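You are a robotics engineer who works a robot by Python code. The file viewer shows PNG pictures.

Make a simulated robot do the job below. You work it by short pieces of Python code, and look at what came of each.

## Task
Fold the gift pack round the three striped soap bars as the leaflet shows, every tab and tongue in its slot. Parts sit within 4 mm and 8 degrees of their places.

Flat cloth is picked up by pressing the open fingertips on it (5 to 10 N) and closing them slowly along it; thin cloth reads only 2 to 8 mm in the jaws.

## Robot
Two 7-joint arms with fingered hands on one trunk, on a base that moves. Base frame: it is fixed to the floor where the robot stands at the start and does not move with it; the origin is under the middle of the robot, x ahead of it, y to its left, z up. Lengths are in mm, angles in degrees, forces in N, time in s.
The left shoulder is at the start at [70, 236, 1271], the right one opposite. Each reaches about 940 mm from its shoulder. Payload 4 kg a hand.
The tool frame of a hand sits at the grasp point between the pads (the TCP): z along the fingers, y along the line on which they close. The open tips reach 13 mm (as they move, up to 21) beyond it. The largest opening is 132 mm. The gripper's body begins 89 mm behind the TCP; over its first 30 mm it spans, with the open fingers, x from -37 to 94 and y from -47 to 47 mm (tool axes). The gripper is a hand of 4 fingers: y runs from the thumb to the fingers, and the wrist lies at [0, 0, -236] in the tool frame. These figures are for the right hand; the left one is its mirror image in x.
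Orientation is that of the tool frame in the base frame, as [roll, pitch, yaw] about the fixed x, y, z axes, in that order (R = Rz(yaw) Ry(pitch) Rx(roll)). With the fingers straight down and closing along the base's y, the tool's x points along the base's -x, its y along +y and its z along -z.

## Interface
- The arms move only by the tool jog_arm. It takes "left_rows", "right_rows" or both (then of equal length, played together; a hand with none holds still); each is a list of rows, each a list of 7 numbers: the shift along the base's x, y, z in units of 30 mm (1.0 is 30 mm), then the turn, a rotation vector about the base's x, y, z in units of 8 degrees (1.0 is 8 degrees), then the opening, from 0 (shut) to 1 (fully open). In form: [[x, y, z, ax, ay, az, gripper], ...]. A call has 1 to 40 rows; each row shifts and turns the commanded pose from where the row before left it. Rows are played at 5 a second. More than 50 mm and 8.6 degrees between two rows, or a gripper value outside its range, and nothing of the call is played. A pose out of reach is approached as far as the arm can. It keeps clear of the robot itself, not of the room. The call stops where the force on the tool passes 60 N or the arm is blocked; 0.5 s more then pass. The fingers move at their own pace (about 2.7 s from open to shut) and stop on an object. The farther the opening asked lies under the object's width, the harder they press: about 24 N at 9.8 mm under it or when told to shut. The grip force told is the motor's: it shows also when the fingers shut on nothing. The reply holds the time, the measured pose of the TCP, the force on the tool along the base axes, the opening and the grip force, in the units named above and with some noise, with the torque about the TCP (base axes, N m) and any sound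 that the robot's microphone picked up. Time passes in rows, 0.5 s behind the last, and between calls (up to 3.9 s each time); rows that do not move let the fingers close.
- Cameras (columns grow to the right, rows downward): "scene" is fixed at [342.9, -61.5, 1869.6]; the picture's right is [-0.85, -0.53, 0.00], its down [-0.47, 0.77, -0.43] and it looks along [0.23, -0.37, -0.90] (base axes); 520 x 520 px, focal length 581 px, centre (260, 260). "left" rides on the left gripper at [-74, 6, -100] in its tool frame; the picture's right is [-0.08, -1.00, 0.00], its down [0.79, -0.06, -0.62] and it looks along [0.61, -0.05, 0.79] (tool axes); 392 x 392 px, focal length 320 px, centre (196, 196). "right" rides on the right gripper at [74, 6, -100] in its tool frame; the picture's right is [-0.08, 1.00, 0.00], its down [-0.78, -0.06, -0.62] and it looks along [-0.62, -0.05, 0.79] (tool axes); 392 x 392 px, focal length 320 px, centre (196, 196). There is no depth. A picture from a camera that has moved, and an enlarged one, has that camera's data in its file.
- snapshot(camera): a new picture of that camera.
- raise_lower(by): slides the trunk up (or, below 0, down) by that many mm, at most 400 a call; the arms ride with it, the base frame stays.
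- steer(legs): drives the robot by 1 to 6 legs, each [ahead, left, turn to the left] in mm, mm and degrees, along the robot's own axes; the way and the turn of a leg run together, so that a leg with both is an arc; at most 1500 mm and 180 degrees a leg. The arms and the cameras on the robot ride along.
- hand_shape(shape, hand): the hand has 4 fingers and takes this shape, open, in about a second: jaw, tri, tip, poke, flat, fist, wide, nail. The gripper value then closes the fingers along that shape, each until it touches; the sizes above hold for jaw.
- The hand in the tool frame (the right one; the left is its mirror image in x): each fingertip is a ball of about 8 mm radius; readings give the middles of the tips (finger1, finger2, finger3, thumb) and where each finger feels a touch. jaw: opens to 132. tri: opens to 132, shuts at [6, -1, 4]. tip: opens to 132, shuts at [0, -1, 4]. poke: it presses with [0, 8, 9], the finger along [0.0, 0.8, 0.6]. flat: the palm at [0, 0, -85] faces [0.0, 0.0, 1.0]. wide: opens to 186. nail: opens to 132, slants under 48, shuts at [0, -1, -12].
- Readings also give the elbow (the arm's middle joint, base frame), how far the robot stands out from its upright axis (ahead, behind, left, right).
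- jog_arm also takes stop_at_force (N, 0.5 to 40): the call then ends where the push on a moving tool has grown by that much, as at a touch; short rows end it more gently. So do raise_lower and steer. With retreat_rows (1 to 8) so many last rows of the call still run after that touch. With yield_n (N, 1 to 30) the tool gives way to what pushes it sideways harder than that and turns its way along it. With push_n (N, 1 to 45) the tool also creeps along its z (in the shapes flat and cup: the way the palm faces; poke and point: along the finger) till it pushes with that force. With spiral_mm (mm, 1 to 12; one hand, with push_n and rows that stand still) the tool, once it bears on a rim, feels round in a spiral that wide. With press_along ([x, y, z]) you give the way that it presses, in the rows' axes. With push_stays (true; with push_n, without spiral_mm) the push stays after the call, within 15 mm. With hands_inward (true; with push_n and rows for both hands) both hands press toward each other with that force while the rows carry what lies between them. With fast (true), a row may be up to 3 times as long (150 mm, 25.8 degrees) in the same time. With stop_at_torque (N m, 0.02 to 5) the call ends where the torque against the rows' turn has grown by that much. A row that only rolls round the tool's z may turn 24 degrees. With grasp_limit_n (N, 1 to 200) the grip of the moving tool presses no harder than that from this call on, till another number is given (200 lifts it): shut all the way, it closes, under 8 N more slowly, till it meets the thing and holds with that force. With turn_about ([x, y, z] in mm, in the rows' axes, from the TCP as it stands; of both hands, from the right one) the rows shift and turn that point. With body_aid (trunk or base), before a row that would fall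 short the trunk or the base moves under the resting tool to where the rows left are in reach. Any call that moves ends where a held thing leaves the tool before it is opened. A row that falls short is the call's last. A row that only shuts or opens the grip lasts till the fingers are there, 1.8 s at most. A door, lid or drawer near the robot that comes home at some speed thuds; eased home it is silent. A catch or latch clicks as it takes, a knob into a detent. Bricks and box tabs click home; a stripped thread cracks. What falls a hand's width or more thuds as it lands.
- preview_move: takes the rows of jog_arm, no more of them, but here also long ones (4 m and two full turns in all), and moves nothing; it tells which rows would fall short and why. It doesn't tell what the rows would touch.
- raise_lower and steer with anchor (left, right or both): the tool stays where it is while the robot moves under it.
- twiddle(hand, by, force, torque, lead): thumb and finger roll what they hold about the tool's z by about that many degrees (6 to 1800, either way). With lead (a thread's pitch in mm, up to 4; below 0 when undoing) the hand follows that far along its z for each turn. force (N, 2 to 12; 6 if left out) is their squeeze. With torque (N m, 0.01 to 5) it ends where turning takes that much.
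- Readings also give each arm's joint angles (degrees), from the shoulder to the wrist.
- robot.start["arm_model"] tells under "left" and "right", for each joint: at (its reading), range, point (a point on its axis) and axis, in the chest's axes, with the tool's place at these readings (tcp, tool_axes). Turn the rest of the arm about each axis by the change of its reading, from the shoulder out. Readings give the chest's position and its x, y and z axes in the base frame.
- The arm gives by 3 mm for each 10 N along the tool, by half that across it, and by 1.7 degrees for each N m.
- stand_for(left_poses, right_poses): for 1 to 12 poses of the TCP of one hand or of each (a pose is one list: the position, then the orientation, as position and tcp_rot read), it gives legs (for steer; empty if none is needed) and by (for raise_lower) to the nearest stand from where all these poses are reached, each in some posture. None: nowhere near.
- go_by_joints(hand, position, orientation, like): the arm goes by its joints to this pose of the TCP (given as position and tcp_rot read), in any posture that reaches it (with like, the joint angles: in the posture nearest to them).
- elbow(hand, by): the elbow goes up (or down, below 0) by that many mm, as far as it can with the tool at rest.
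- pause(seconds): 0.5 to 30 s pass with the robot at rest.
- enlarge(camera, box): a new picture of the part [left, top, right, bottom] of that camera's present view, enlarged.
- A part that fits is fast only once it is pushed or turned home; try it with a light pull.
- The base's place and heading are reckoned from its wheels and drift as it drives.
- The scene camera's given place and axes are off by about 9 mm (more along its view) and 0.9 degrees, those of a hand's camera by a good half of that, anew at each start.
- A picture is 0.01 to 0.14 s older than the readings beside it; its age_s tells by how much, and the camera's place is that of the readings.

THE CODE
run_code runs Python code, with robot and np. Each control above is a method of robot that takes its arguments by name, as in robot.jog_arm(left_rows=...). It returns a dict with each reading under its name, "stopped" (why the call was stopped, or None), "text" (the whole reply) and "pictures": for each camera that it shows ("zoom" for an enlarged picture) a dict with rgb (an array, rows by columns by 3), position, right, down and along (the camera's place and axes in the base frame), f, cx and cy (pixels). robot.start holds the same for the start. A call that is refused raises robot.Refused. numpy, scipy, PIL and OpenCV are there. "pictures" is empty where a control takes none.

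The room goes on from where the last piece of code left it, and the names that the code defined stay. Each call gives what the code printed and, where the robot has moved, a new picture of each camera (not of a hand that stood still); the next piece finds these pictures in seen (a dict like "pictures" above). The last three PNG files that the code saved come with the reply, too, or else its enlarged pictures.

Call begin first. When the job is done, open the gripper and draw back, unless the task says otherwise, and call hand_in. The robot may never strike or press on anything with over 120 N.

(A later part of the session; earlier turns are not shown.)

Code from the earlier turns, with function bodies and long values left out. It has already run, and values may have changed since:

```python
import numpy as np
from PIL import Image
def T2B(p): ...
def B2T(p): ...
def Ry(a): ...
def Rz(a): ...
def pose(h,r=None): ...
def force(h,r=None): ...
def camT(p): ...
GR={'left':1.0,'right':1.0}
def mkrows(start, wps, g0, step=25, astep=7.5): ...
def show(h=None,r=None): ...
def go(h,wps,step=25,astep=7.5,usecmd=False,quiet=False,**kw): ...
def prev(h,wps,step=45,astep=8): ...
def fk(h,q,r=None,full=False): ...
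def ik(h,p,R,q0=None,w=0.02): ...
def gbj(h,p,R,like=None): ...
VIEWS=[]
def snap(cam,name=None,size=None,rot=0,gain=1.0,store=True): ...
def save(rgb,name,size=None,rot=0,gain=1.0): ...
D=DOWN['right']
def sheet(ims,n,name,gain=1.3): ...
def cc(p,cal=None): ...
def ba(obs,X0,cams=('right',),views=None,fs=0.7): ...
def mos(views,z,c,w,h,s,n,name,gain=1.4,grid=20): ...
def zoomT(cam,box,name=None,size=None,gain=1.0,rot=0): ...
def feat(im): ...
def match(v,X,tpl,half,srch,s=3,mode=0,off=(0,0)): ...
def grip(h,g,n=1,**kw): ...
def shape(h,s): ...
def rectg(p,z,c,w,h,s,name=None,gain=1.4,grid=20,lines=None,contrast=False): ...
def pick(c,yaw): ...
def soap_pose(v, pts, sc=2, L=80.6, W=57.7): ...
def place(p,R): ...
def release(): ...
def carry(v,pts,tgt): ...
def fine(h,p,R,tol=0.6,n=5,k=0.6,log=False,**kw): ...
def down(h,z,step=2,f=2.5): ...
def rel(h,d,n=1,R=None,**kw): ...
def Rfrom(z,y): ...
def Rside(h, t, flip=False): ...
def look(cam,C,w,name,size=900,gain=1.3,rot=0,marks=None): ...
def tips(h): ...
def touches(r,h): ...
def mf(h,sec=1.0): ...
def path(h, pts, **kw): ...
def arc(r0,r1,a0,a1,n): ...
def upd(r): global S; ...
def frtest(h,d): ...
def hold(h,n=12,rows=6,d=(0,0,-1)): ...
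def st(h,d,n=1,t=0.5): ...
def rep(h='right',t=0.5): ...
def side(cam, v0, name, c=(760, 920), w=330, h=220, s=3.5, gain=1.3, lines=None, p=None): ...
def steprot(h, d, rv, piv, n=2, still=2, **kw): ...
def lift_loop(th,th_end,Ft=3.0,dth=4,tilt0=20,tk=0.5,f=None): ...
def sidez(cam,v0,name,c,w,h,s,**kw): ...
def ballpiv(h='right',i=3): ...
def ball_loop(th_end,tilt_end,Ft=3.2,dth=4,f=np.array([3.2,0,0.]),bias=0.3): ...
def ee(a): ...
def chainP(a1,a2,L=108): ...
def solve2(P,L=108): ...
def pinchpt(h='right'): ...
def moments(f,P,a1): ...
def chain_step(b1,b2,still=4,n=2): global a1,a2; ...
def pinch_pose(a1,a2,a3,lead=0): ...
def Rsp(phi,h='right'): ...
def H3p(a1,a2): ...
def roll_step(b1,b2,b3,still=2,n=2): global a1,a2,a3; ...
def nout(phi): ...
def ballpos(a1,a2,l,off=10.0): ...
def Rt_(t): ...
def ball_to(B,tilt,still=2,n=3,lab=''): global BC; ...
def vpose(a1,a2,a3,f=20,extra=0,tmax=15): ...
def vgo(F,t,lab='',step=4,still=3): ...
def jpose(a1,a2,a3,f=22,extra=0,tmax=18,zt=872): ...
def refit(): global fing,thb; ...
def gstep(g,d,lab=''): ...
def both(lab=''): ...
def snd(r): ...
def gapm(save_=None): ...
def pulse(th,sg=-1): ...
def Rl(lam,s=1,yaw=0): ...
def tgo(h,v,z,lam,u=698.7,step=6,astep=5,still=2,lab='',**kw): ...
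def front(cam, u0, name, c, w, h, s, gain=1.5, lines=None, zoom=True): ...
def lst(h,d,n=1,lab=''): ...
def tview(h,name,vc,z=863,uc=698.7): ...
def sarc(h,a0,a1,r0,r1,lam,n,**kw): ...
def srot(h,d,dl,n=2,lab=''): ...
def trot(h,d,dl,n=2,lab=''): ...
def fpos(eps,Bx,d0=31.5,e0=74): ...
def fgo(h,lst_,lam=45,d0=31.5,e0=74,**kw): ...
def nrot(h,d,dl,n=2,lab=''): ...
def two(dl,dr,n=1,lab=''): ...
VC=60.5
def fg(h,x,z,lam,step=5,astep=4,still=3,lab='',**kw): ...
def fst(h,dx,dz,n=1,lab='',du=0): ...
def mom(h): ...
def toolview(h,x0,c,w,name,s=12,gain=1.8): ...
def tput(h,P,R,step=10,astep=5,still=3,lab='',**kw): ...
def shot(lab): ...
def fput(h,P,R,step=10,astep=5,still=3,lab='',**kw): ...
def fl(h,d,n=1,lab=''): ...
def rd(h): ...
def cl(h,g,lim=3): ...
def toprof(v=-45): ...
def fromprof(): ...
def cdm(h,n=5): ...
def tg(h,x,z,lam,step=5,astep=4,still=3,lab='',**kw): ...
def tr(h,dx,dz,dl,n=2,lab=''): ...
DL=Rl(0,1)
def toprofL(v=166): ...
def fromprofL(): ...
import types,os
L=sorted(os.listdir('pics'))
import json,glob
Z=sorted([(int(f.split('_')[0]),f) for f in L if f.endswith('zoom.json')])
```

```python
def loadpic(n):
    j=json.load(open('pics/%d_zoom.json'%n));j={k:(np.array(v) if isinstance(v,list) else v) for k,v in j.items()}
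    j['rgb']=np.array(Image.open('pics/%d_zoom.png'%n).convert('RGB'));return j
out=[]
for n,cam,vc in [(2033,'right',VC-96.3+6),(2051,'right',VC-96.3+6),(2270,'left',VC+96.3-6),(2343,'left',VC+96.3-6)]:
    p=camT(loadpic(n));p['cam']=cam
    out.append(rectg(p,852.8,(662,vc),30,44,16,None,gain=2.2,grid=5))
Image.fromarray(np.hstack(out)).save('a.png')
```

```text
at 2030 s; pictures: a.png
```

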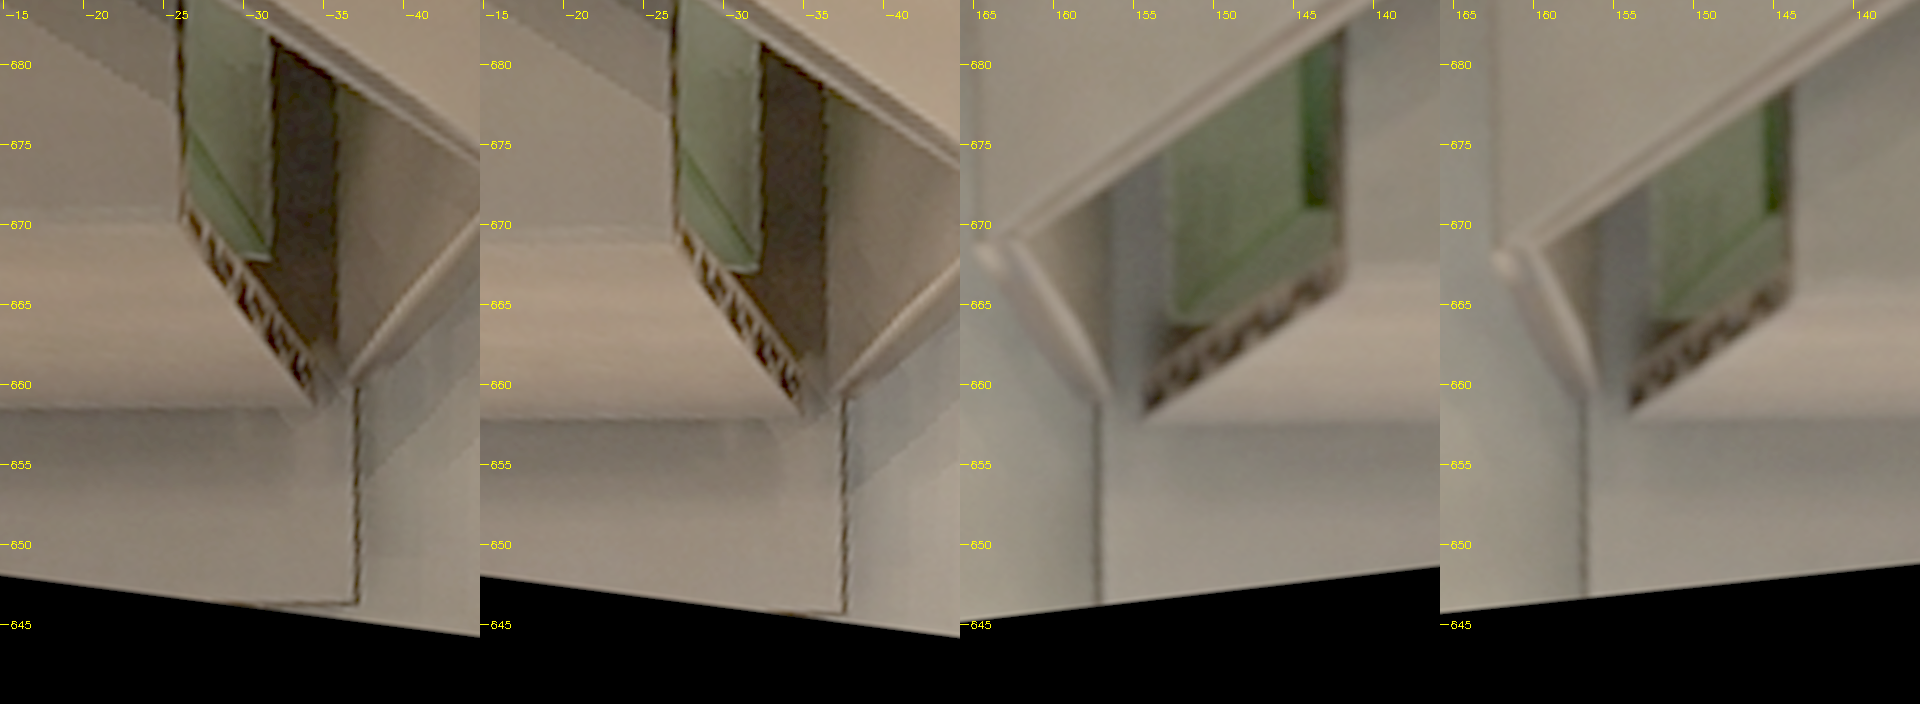

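```python
def slitpose(h,al,t,d,Q=None):
    s=1 if h=='left' else -1
    Q=np.array([660,VC+s*94.5,866.]) if Q is None else np.array(Q,float)
    R=Rz(-s*al)@Ry(-t)@Rl(0,s);ax=R@np.array([s*0.595,-0.048,0.803])
    return Q-d*ax,R
P,R=slitpose('left',33,15,60);print(P)
r=go('left',[((600,175,905),Rz(-15)@Ry(-25)@DL),(P,R),(None,None,None,3)],step=10,astep=5)
p=look('left',(660,VC+94.5,870),45,'a.png',size=900,gain=2.2)
rectg(p,852.8,(664,VC+92),24,40,22,'b.png',gain=2.4,grid=5)
```

```text
[619.05295999 178.15731242 903.2984664 ]
t=2032.9 stopped=None
 left: p=[617.7 178.2 904.1] z=[ 0.222 -0.149 -0.964] y=[-0.548 -0.836  0.003] F=[ 0.4  0.3 -0.2] gap=71.4 gf=0.2 q=[  97   50 -122  134  -55  -26   42]
   ["left joints allow a turn about the tool's z of: [220.0, -130.0]"]
at 2033 s; pictures: scene, left, a.png, b.png
```

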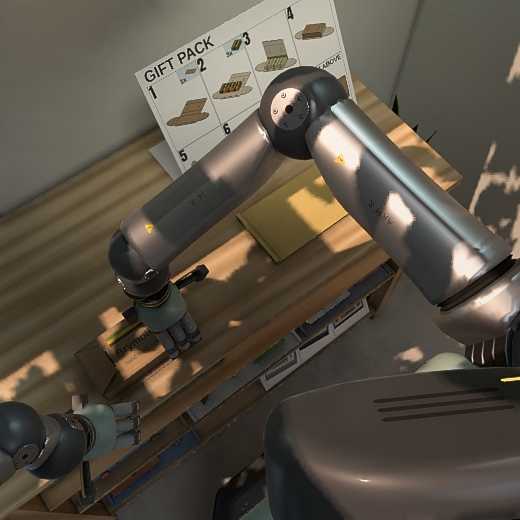

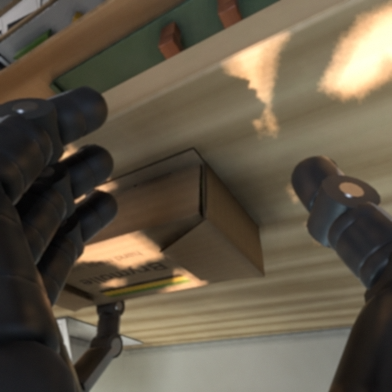

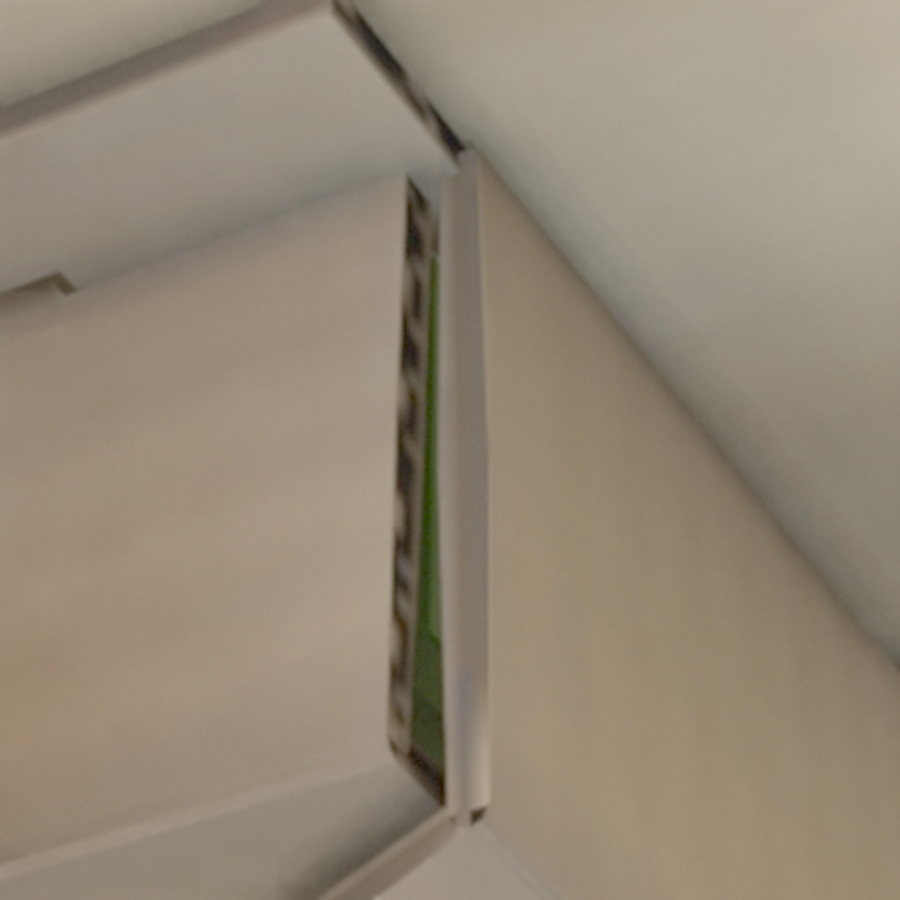

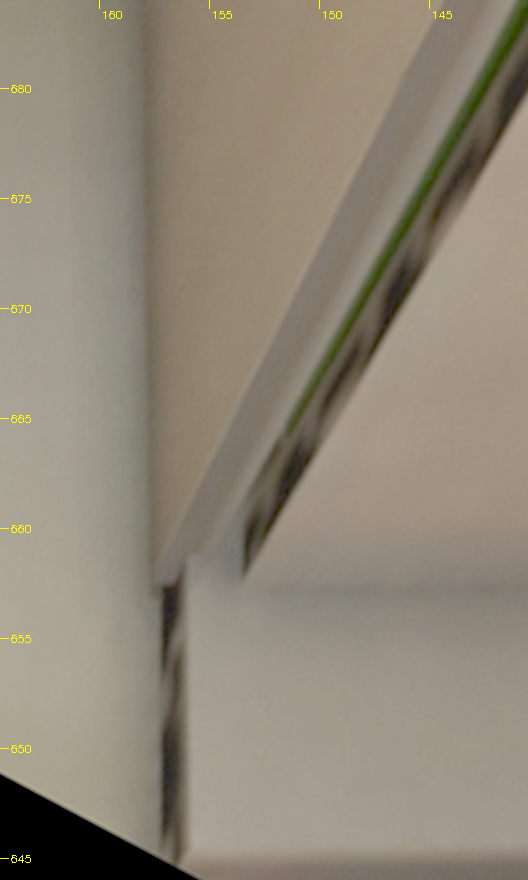

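```python
r=grip('right',0.88,1,grasp_limit_n=200);print(snd(r))
f=lst('right',(0,0,95),n=5)
r=go('right',[((670,-80,985),Rz(45)@D,0.55),((640,-75,960),Rz(30)@Ry(-10)@D)],step=18,astep=6,quiet=True)
P,R=slitpose('right',33,15,60)
r=go('right',[(P,R),(None,None,None,3)],step=10,astep=5)
r=go('left',[((620,175,960),Rz(-30)@DL),((680,130,975),Rz(45)@Rt_(0),0.88),((702.5,VC,965),Rt_(0.3)),(None,None,None,3)],step=18,astep=6,quiet=True)
p=look('right',(660,VC-94.5,870),45,'a.png',size=800,gain=2.2)
rectg(p,852.8,(664,VC-92),24,40,20,'b.png',gain=2.4,grid=5)
print(tips('left').round(1))
```

```text
[]
 thumb [770.   -1.3 965.3] mid [635.8  -1.1 965.8] F [-0.   0.  -0.1] None 
t=2042.7 stopped=None
 right: p=[621.4 -58.6 903.3] z=[ 0.217  0.138 -0.966] y=[-0.541  0.841 -0.002] F=[ 0.1 -0.1 -0.3] gap=72.4 gf=0.0 q=[  99   22 -123  126  -54  -23   65]
   ["right joints allow a turn about the tool's z of: [110.0, -240.0]"]
[[636.7  86.4 962. ]
 [636.   63.6 962. ]
 [635.7  41.3 960.7]
 [770.2  64.5 963.1]]
at 2048 s; pictures: scene, right, left, a.png, b.png
```

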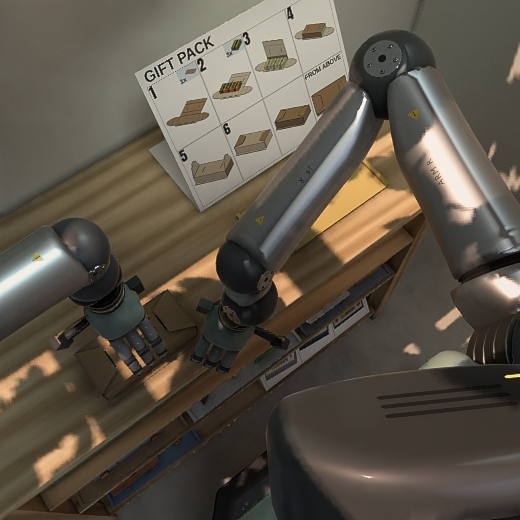

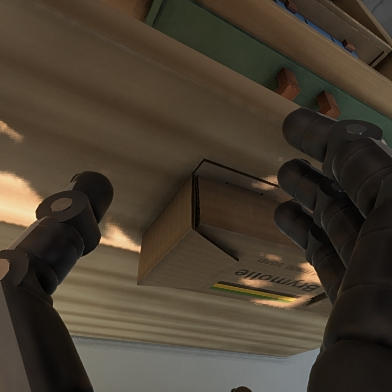

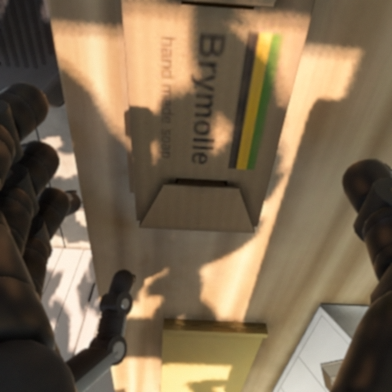

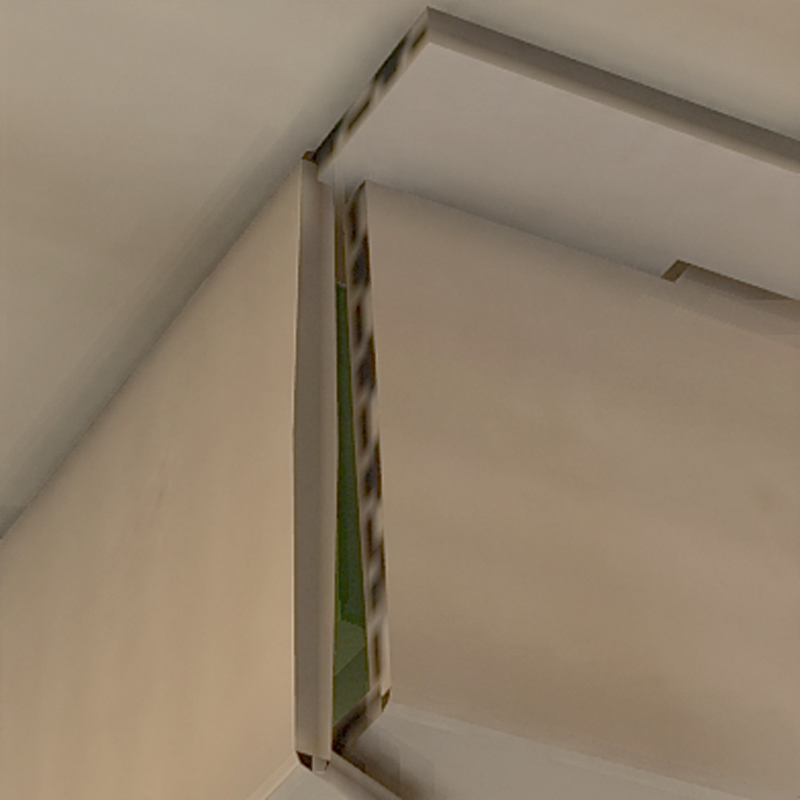

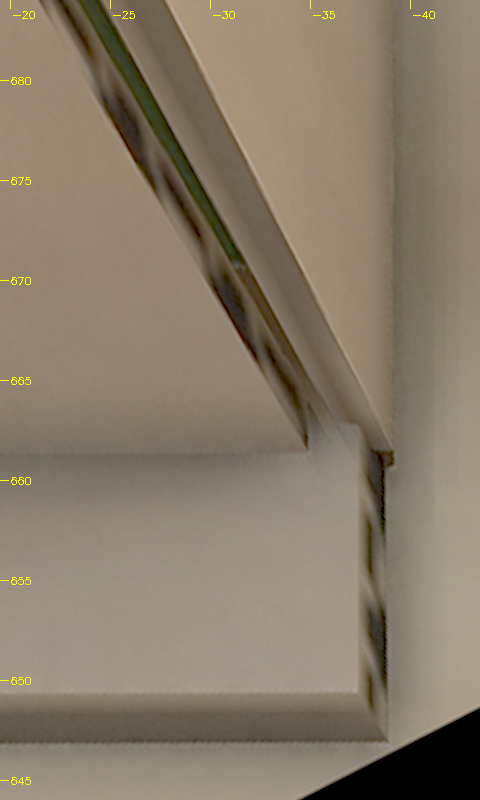

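```python
z=look('scene',(705,VC-80,890),130,'tmp.jpg');rectg(z,893.5,(705,VC-80),70,120,8,'a.png',gain=2.0,grid=10)
z=look('right',(705,VC-90,890),130,'tmp.jpg');rectg(z,893.5,(705,VC-80),70,120,8,'b.png',gain=2.0,grid=10)
```

```text
at 2048 s; pictures: a.png, b.png
```

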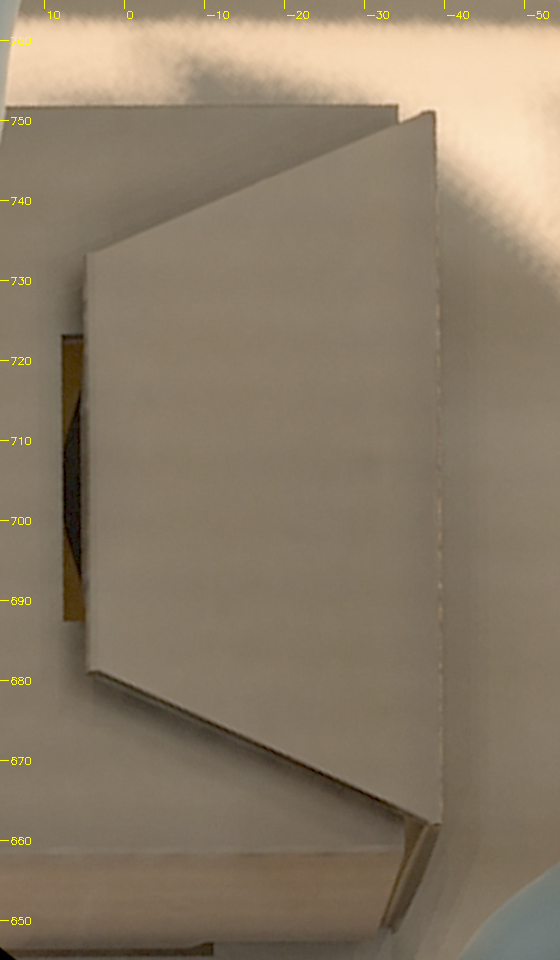

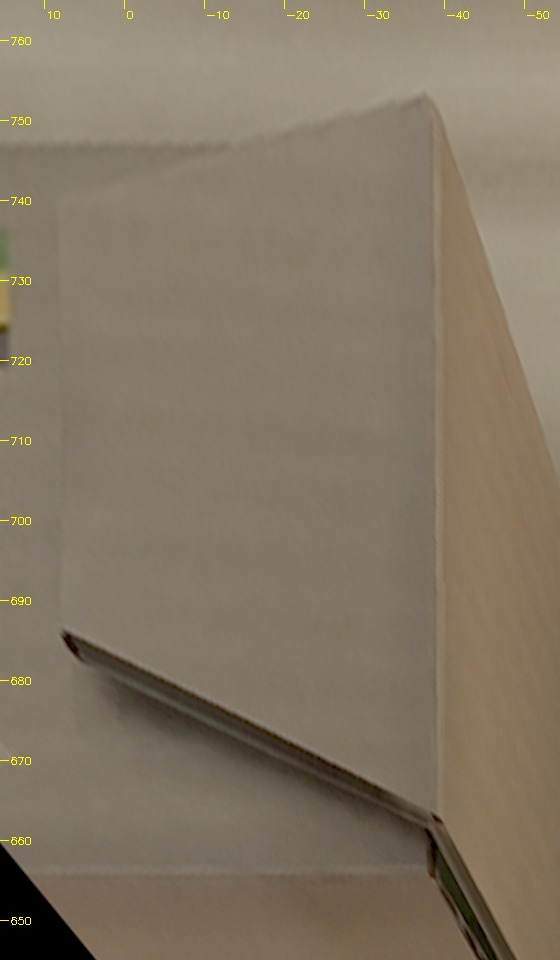

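```python
r=go('left',[((702.5,VC,915),Rt_(0.3)),((702.5,VC,874.5),Rt_(0.3)),(None,None,None,2)],step=10,quiet=True)
fine('left',(702.5,VC,874.5),Rt_(0.3),n=2)
r=grip('left',0.5,2,grasp_limit_n=5);r=grip('left',0.5,2,grasp_limit_n=14);print(snd(r))
r=upd(robot.pause(seconds=1.5));print(tips('left').round(1),touches(r,'left'),r['left_gripper_force'],B2T(r['left_mean force']).round(1))
PH=np.array([702.5,VC,905.])
r=go('left',[(PH,Rt_(0.3)),(None,None,None,3)],step=5)
P,R=slitpose('right',33,15,68,(660,VC-94.5,896))
r=go('right',[(P,R),(None,None,None,3)],step=10,quiet=True)
def slit(name='b.png',dz=30.5,h='right'):
    s=1 if h=='left' else -1
    p=look(h,(660,VC+s*94.5,868+dz),50,'tmp.jpg',size=600,gain=2.2)
    return rectg(p,852.8+dz,(664,VC+s*92),24,40,20,name,gain=2.4,grid=5)
im=slit();print(tips('right').round(0))
```

```text
[]
[[651.9  83.6 867.5]
 [652.2  60.5 868.1]
 [651.6  37.4 868.1]
 [759.8  62.4 869.5]] [[658.0, 84.2, 868.5], [657.8, 60.6, 868.1], [657.5, 38.0, 867.5], [752.0, 60.9, 888.7]] 14.7 [0.5 0.2 0. ]
t=2058.1 stopped=None
 left: p=[702.3  59.  907.6] z=[-0.003  0.002 -1.   ] y=[-1.     0.003  0.003] F=[ 0.1 -1.  -3.6] gap=86.0 gf=14.3 q=[ 101   15 -121  101  -60    6   -6]
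   ["left joints allow a turn about the tool's z of: [180.0, -180.0]"]
[[571. -34. 928.]
 [591. -21. 934.]
 [609.  -9. 941.]
 [639. -97. 935.]]
at 2060 s; pictures: scene, right, left, b.png
```

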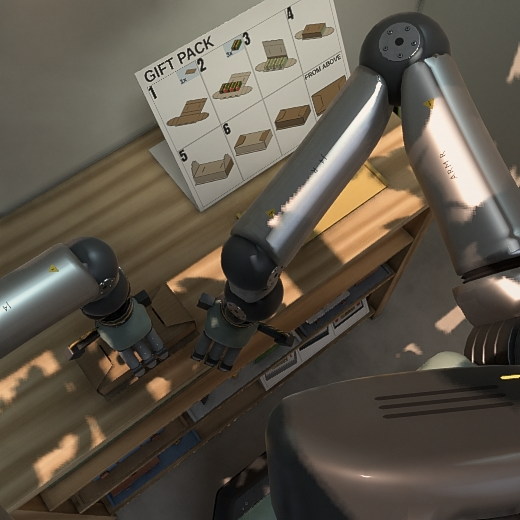

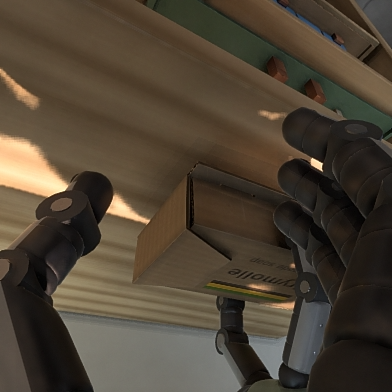

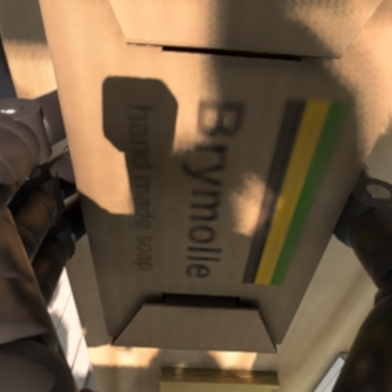

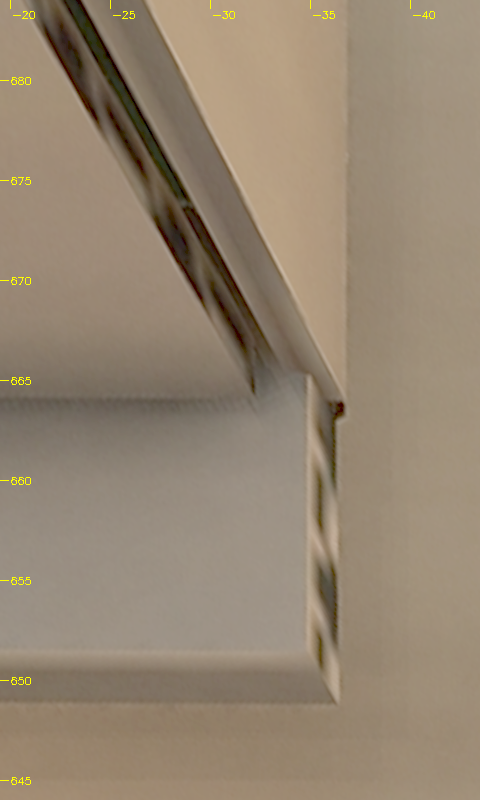

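```python
PV,RV=pose('right')
def swing(th,psi,n=1,piv=62):
    go('right',[(PV+[-15,-30,5],RV)],step=12,quiet=True)
    r=go('left',[(PH,Rt_(0.3-th)),(None,None,None,3)],step=5,astep=3,quiet=True)
    pv=np.array([0,piv,0.]);d=pv-Rz(-psi)@pv
    a=[float(x) for x in list(T2B(d)/30)+list(T2B(np.array([0,0,-psi]))/8)];g=GR['left']
    rows=([a+[g],[-x for x in a]+[g]]+[[0]*6+[g]]*3)*n
    r=upd(robot.jog_arm(left_rows=rows));s=snd(r)
    r2=go('left',[(PH,Rt_(0.3)),(None,None,None,3)],step=5,astep=3,quiet=True)
    go('right',[(PV,RV),(None,None,None,3)],step=12,quiet=True)
    print(th,psi,r['stopped'],s,snd(r2),'reach' in r['text'],B2T(r2['left_mean force']).round(1))
    return slit(None)
ims=[im,swing(15,6)]
Image.fromarray(np.hstack(ims)).save('b.png')
```

```text
15 6 None [] [] False [ 0.1 -0.2 -3.8]
at 2067 s; pictures: scene, b.png
```

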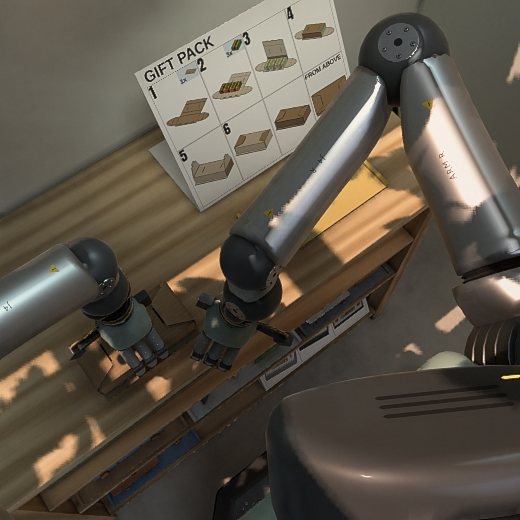

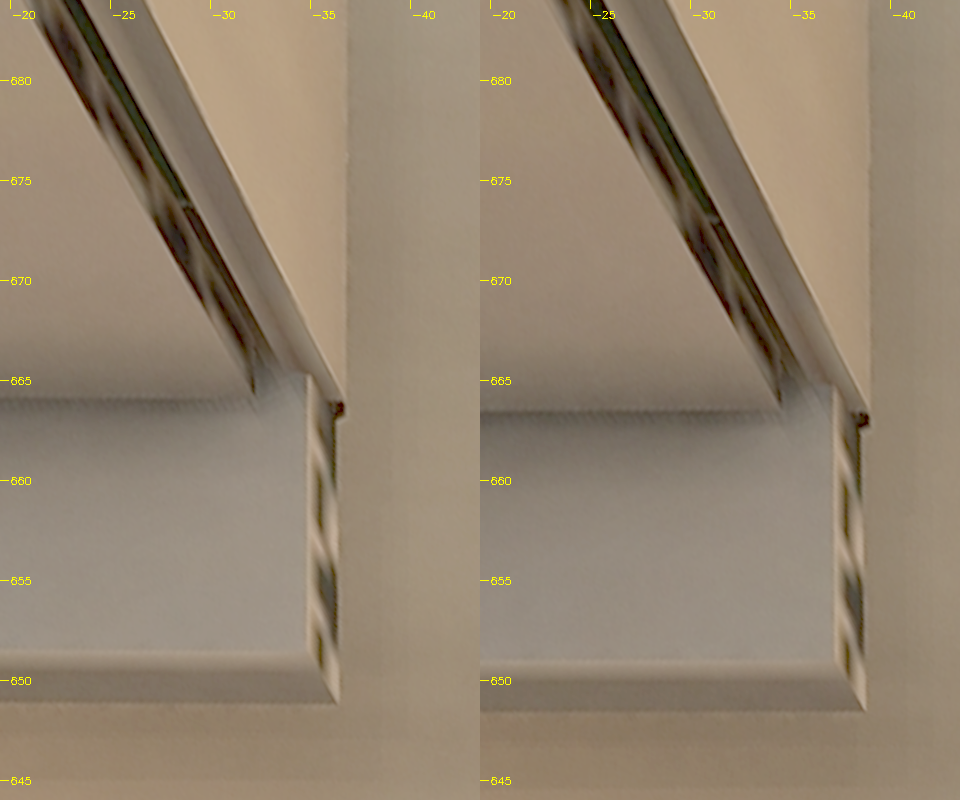

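```python
ims=ims[-1:]+[swing(16,8.3)]
Image.fromarray(np.hstack(ims)).save('b.png')
```

```text
16 8.3 None [] [] False [-0.3 -0.  -3.7]
at 2075 s; pictures: scene, b.png
```

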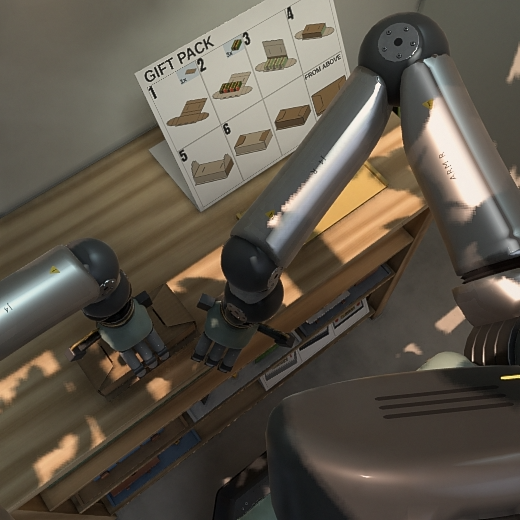

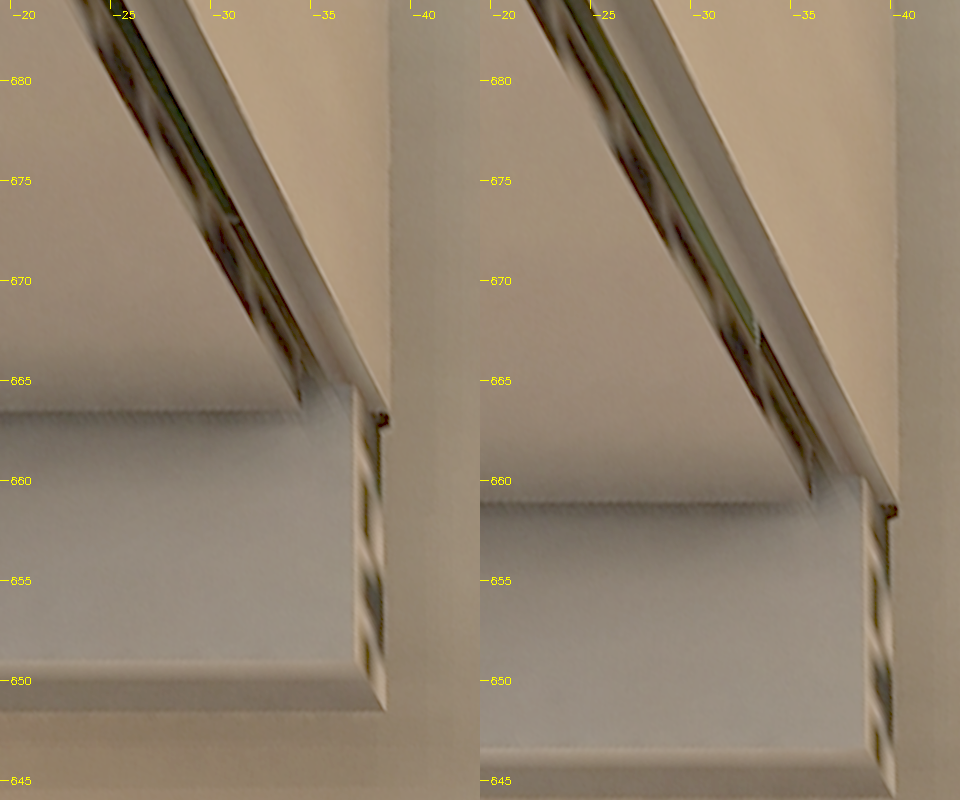

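```python
P,R=slitpose('right',42,15,68,(660,VC-94.5,896))
r=go('right',[(P,R),(None,None,None,3)],step=10,astep=4,quiet=True)
im=slit('b.png')
p=look('right',(660,VC-94.5,900),45,'a.png',size=800,gain=2.4)
```

```text
at 2076 s; pictures: scene, right, b.png, a.png
```

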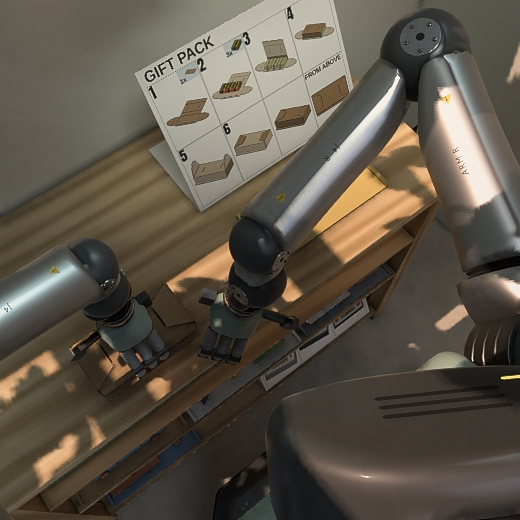

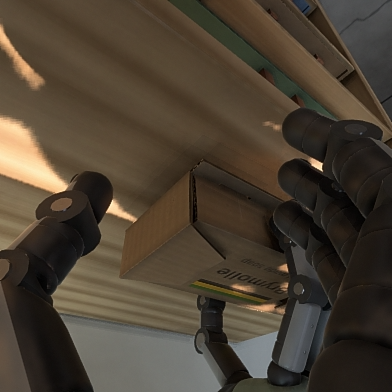

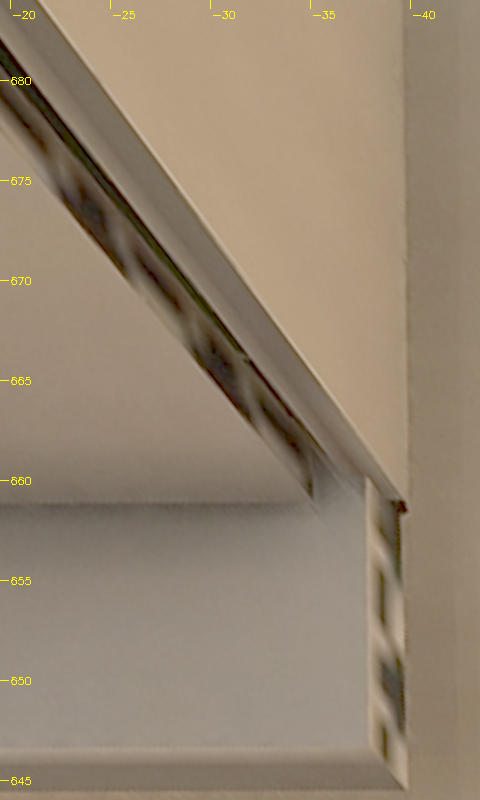

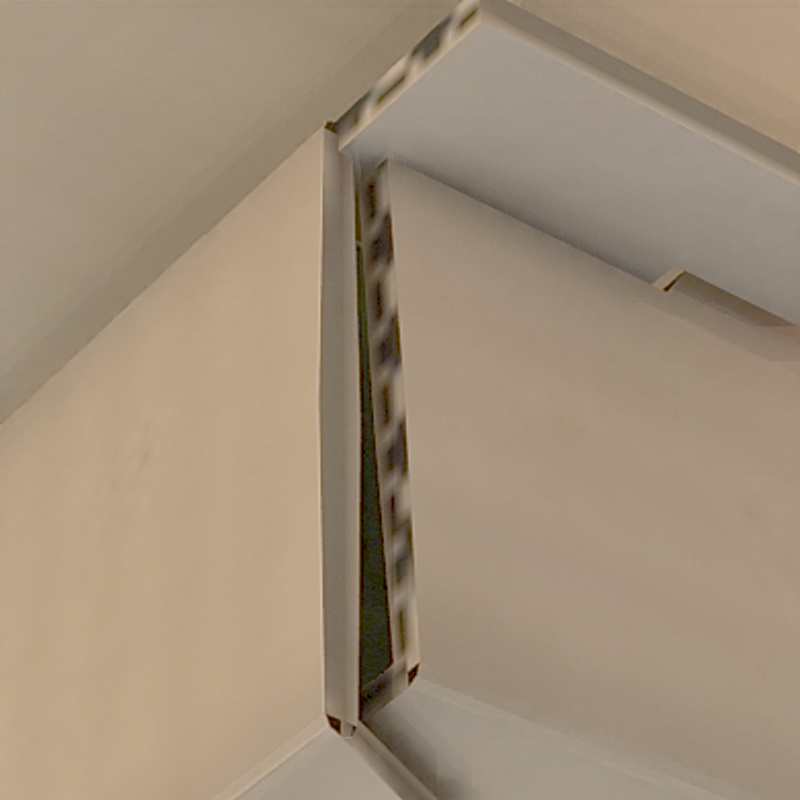

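```python
r=go('right',[((600,-130,975),Rz(30)@Ry(-15)@D),((590,-190,1010),Rz(20)@Ry(-10)@D),(None,None,None,2)],step=15,quiet=True)
r=go('left',[((697.5,27,900),Rt_(0.3)),((697.5,27,880),Rt_(0.3)),(None,None,None,3)],step=4,quiet=True)
print(pose('left')[0].round(1),B2T(r['left_mean force']).round(1))
for i in range(9):
    f=lst('left',(0,0,-1.4))
    if f[2]>-0.6: break
```

```text
[697.1  29.7 878. ] [ 0.1 -0.1 -3.8]
 thumb [755.   31.3 872.7] mid [646.9  29.9 871.3] F [ 0.2  0.  -3.4] [[653.4, 52.9, 871.3], [652.8, 29.8, 871.6], [653.7, 7.6, 871.7], [747.4, 30.4, 892.7]] 
 thumb [755.5  30.5 871.6] mid [647.4  29.1 870.2] F [ 0.5  0.2 -4.1] [[653.4, 51.8, 870.8], [654.6, 29.5, 870.3], [653.8, 5.7, 871.2], [747.8, 28.3, 891.0]] 
 thumb [756.3  32.4 871.2] mid [648.2  31.2 870.1] F [-0.1  0.1 -2.9] [[654.3, 55.2, 870.2], [654.9, 30.5, 870.7], [654.6, 7.7, 870.8], [748.4, 30.6, 891.0]] 
 thumb [755.   30.4 869.5] mid [648.1  28.9 868.7] F [ 1.7 -0.5  2. ] [[653.0, 52.5, 868.3], [652.7, 29.4, 868.5], [653.2, 6.1, 869.1], [747.1, 28.8, 888.6]]
at 2088 s; pictures: scene, right, left
```

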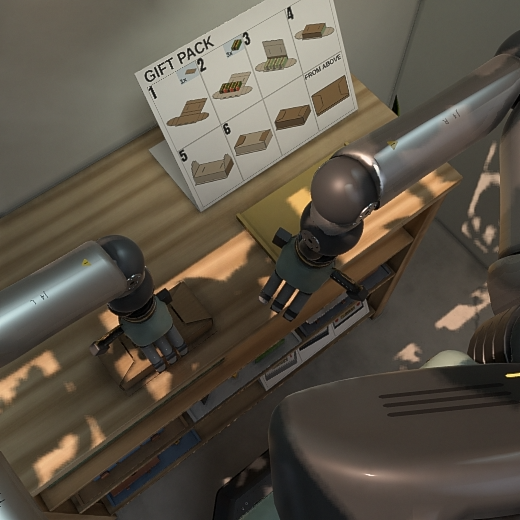

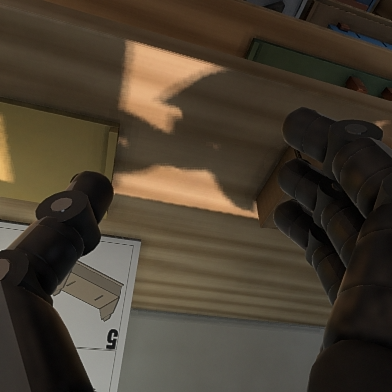

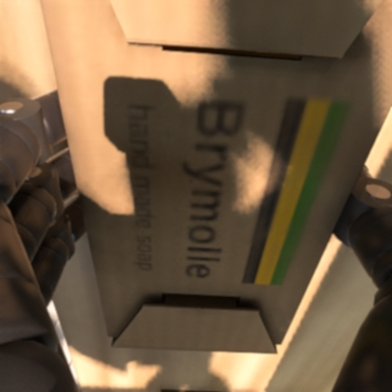

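```python
r=grip('left',0.76,2,grasp_limit_n=5);print(snd(r))
r=grip('left',0.9,1,grasp_limit_n=200)
f=lst('left',(0,0,100),n=6)
UC,VC=698.6,29.5
r=go('left',[((670,130,990),Rz(45)@Rt_(0),0.55),((630,150,965),Rz(-35)@Ry(-10)@DL)],step=18,astep=6,quiet=True)
P,R=slitpose('left',36,15,62,(655,VC+94.5,866))
r=go('left',[(P,R),(None,None,None,3)],step=10,astep=5,quiet=True)
p=look('left',(655,VC+94.5,868),50,'tmp.jpg');rectg(p,852.8,(659,VC+92),24,40,20,'b.png',gain=2.4,grid=5)
z=look('scene',(UC,VC,890),250,'tmp.jpg');rectg(z,893.5,(UC,VC),230,130,6,'a.png',gain=2.0,grid=10)
```

```text
[]
 thumb [763.9  30.  968.7] mid [627.9  30.6 968.5] F [-0.4 -0.  -0. ] None
at 2098 s; pictures: scene, left, b.png, a.png
```

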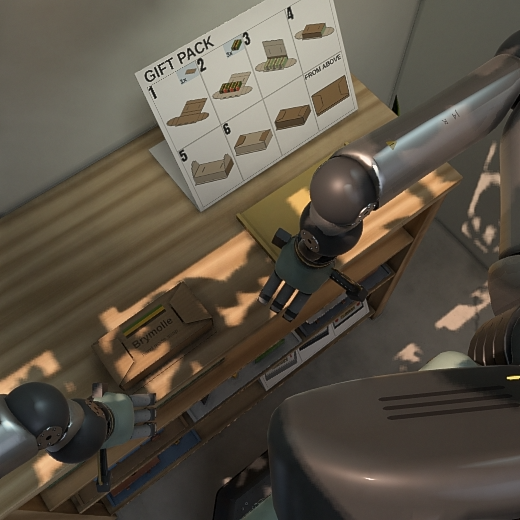

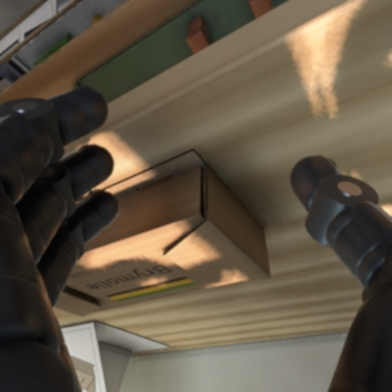

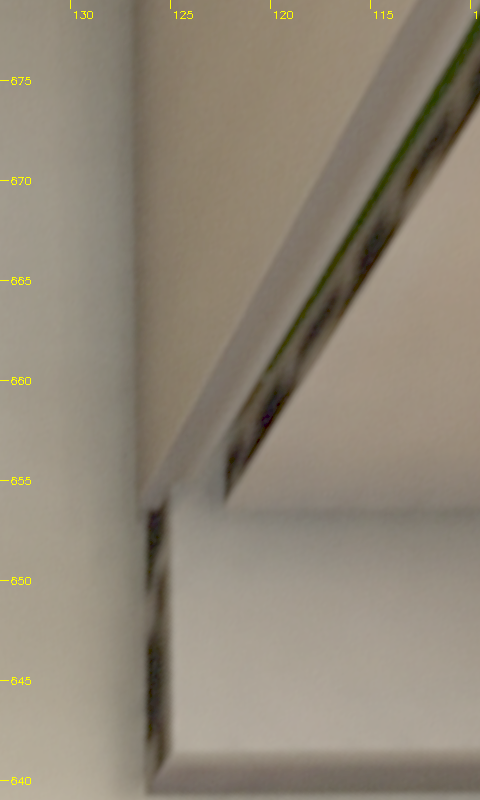

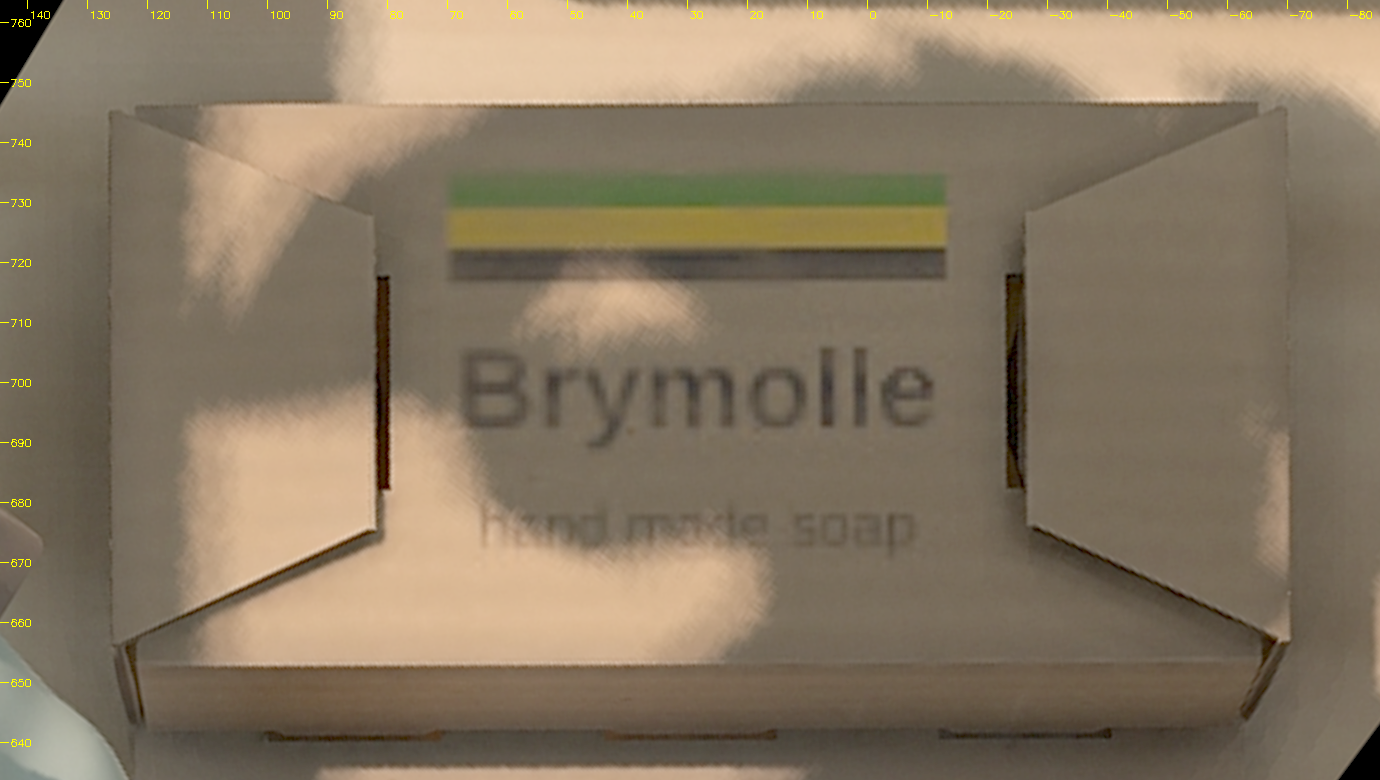

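```python
r=go('left',[((590,220,990),Rz(-30)@Ry(-10)@DL),((560,300,1040),Rz(-30)@Ry(-10)@DL)],step=18,astep=6,quiet=True)
r=go('right',[((560,-100,985),Rz(10)@Ry(-20)@D,0.9),((545,20,925),Ry(-32)@D),(None,None,None,4)],step=18,astep=6)
p=front('right',654,'a.png',(VC,872),210,70,6.5,gain=2.0)
p=look('right',(650,VC,853),70,'b.png',size=800,gain=2.0,rot=180)
```

```text
t=2102.4 stopped=None
 right: p=[ 589.3 -182.6 1006.2] z=[ 0.176  0.06  -0.983] y=[-0.334  0.943 -0.002] F=[ 0.4 -0.6  0.3] gap=119.0 gf=0.1 q=[ 98  50 -95 145 -84  -6  74]
   ['right hand out of reach, approached as far as the arm can: row 1 (row 1: joint 4, 5 at its end (1 is at the shoulder); short by 8.0 mm and 1.0 degrees)', "right joints allow a turn about the tool's z of: [90.0, -240.0]"]
at 2102 s; pictures: scene, right, left, a.png, b.png
```

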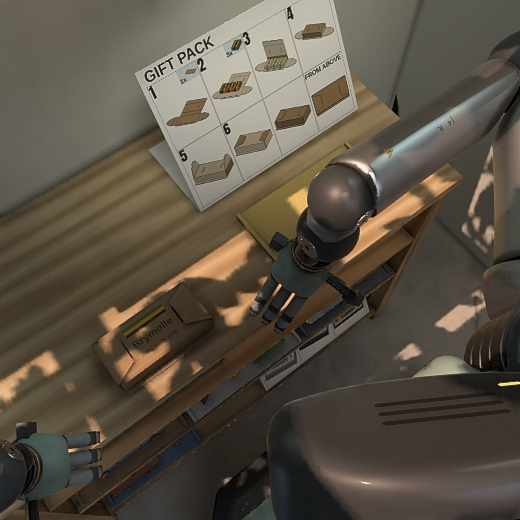

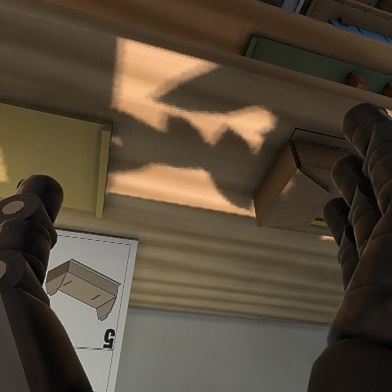

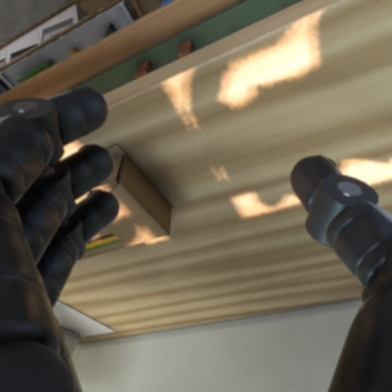

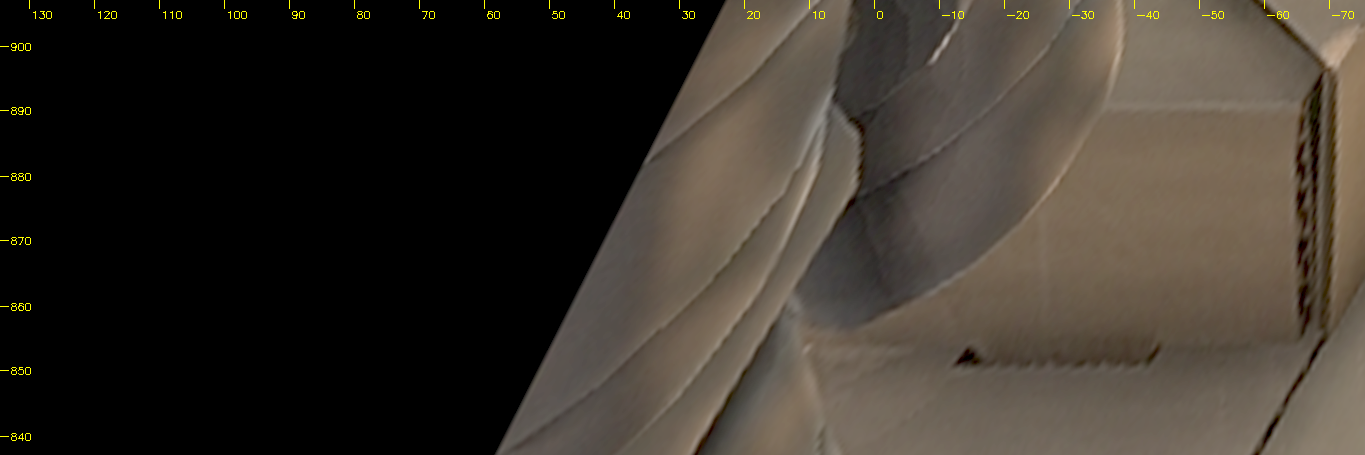

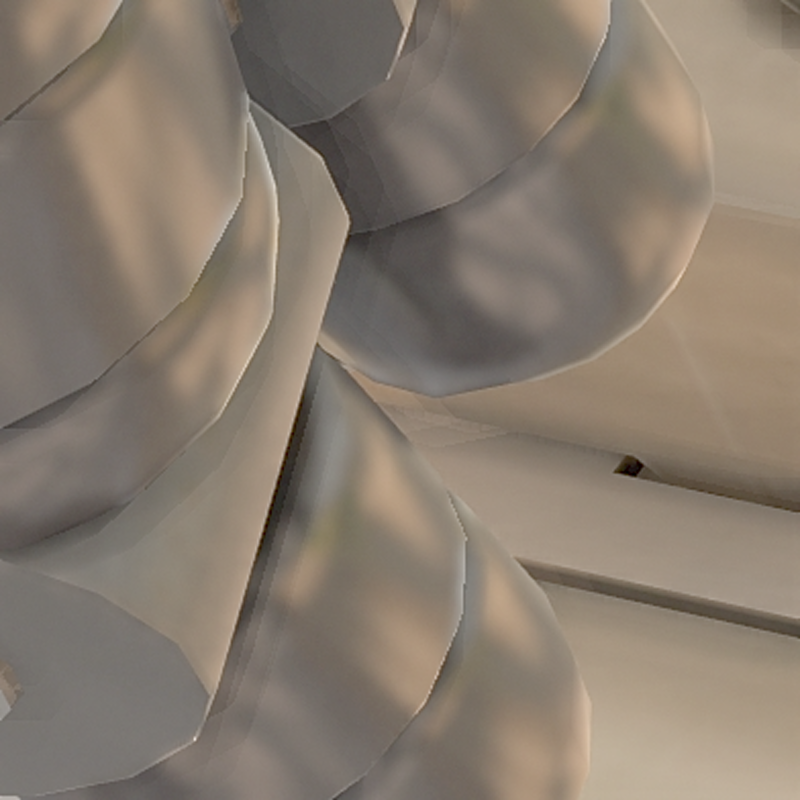

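```python
w=[((640,-150,995),Rz(10)@Ry(-5)@D),((640,-60,985),D),((605,-20,940),Ry(-25)@D),((595,22,900),Ry(-32)@D)]
prev('right',w)
r=go('right',w+[(None,None,None,4)],step=18,astep=6)
p=front('right',654,'a.png',(VC,872),210,70,6.5,gain=2.0)
p=look('right',(650,VC,853),70,'b.png',size=800,gain=2.0,rot=180)
```

```text
every row is in reach
right fingertips at the last pose, as now bent (base frame): [[572.0, -114.0, 884.0], [591.0, -121.0, 895.0], [609.0, -128.0, 908.0], [543.0, -248.0, 897.0]]
t=2107.9 stopped=None
 right: p=[591.8  20.5 899.6] z=[ 0.531 -0.002 -0.847] y=[ 0.001  1.    -0.001] F=[0.6 0.2 0.6] gap=119.5 gf=0.1 q=[ 101  -19 -126  123  -76  -33  144]
   ["right joints allow a turn about the tool's z of: [30.0, -60.0]"]
at 2108 s; pictures: scene, right, a.png, b.png
```

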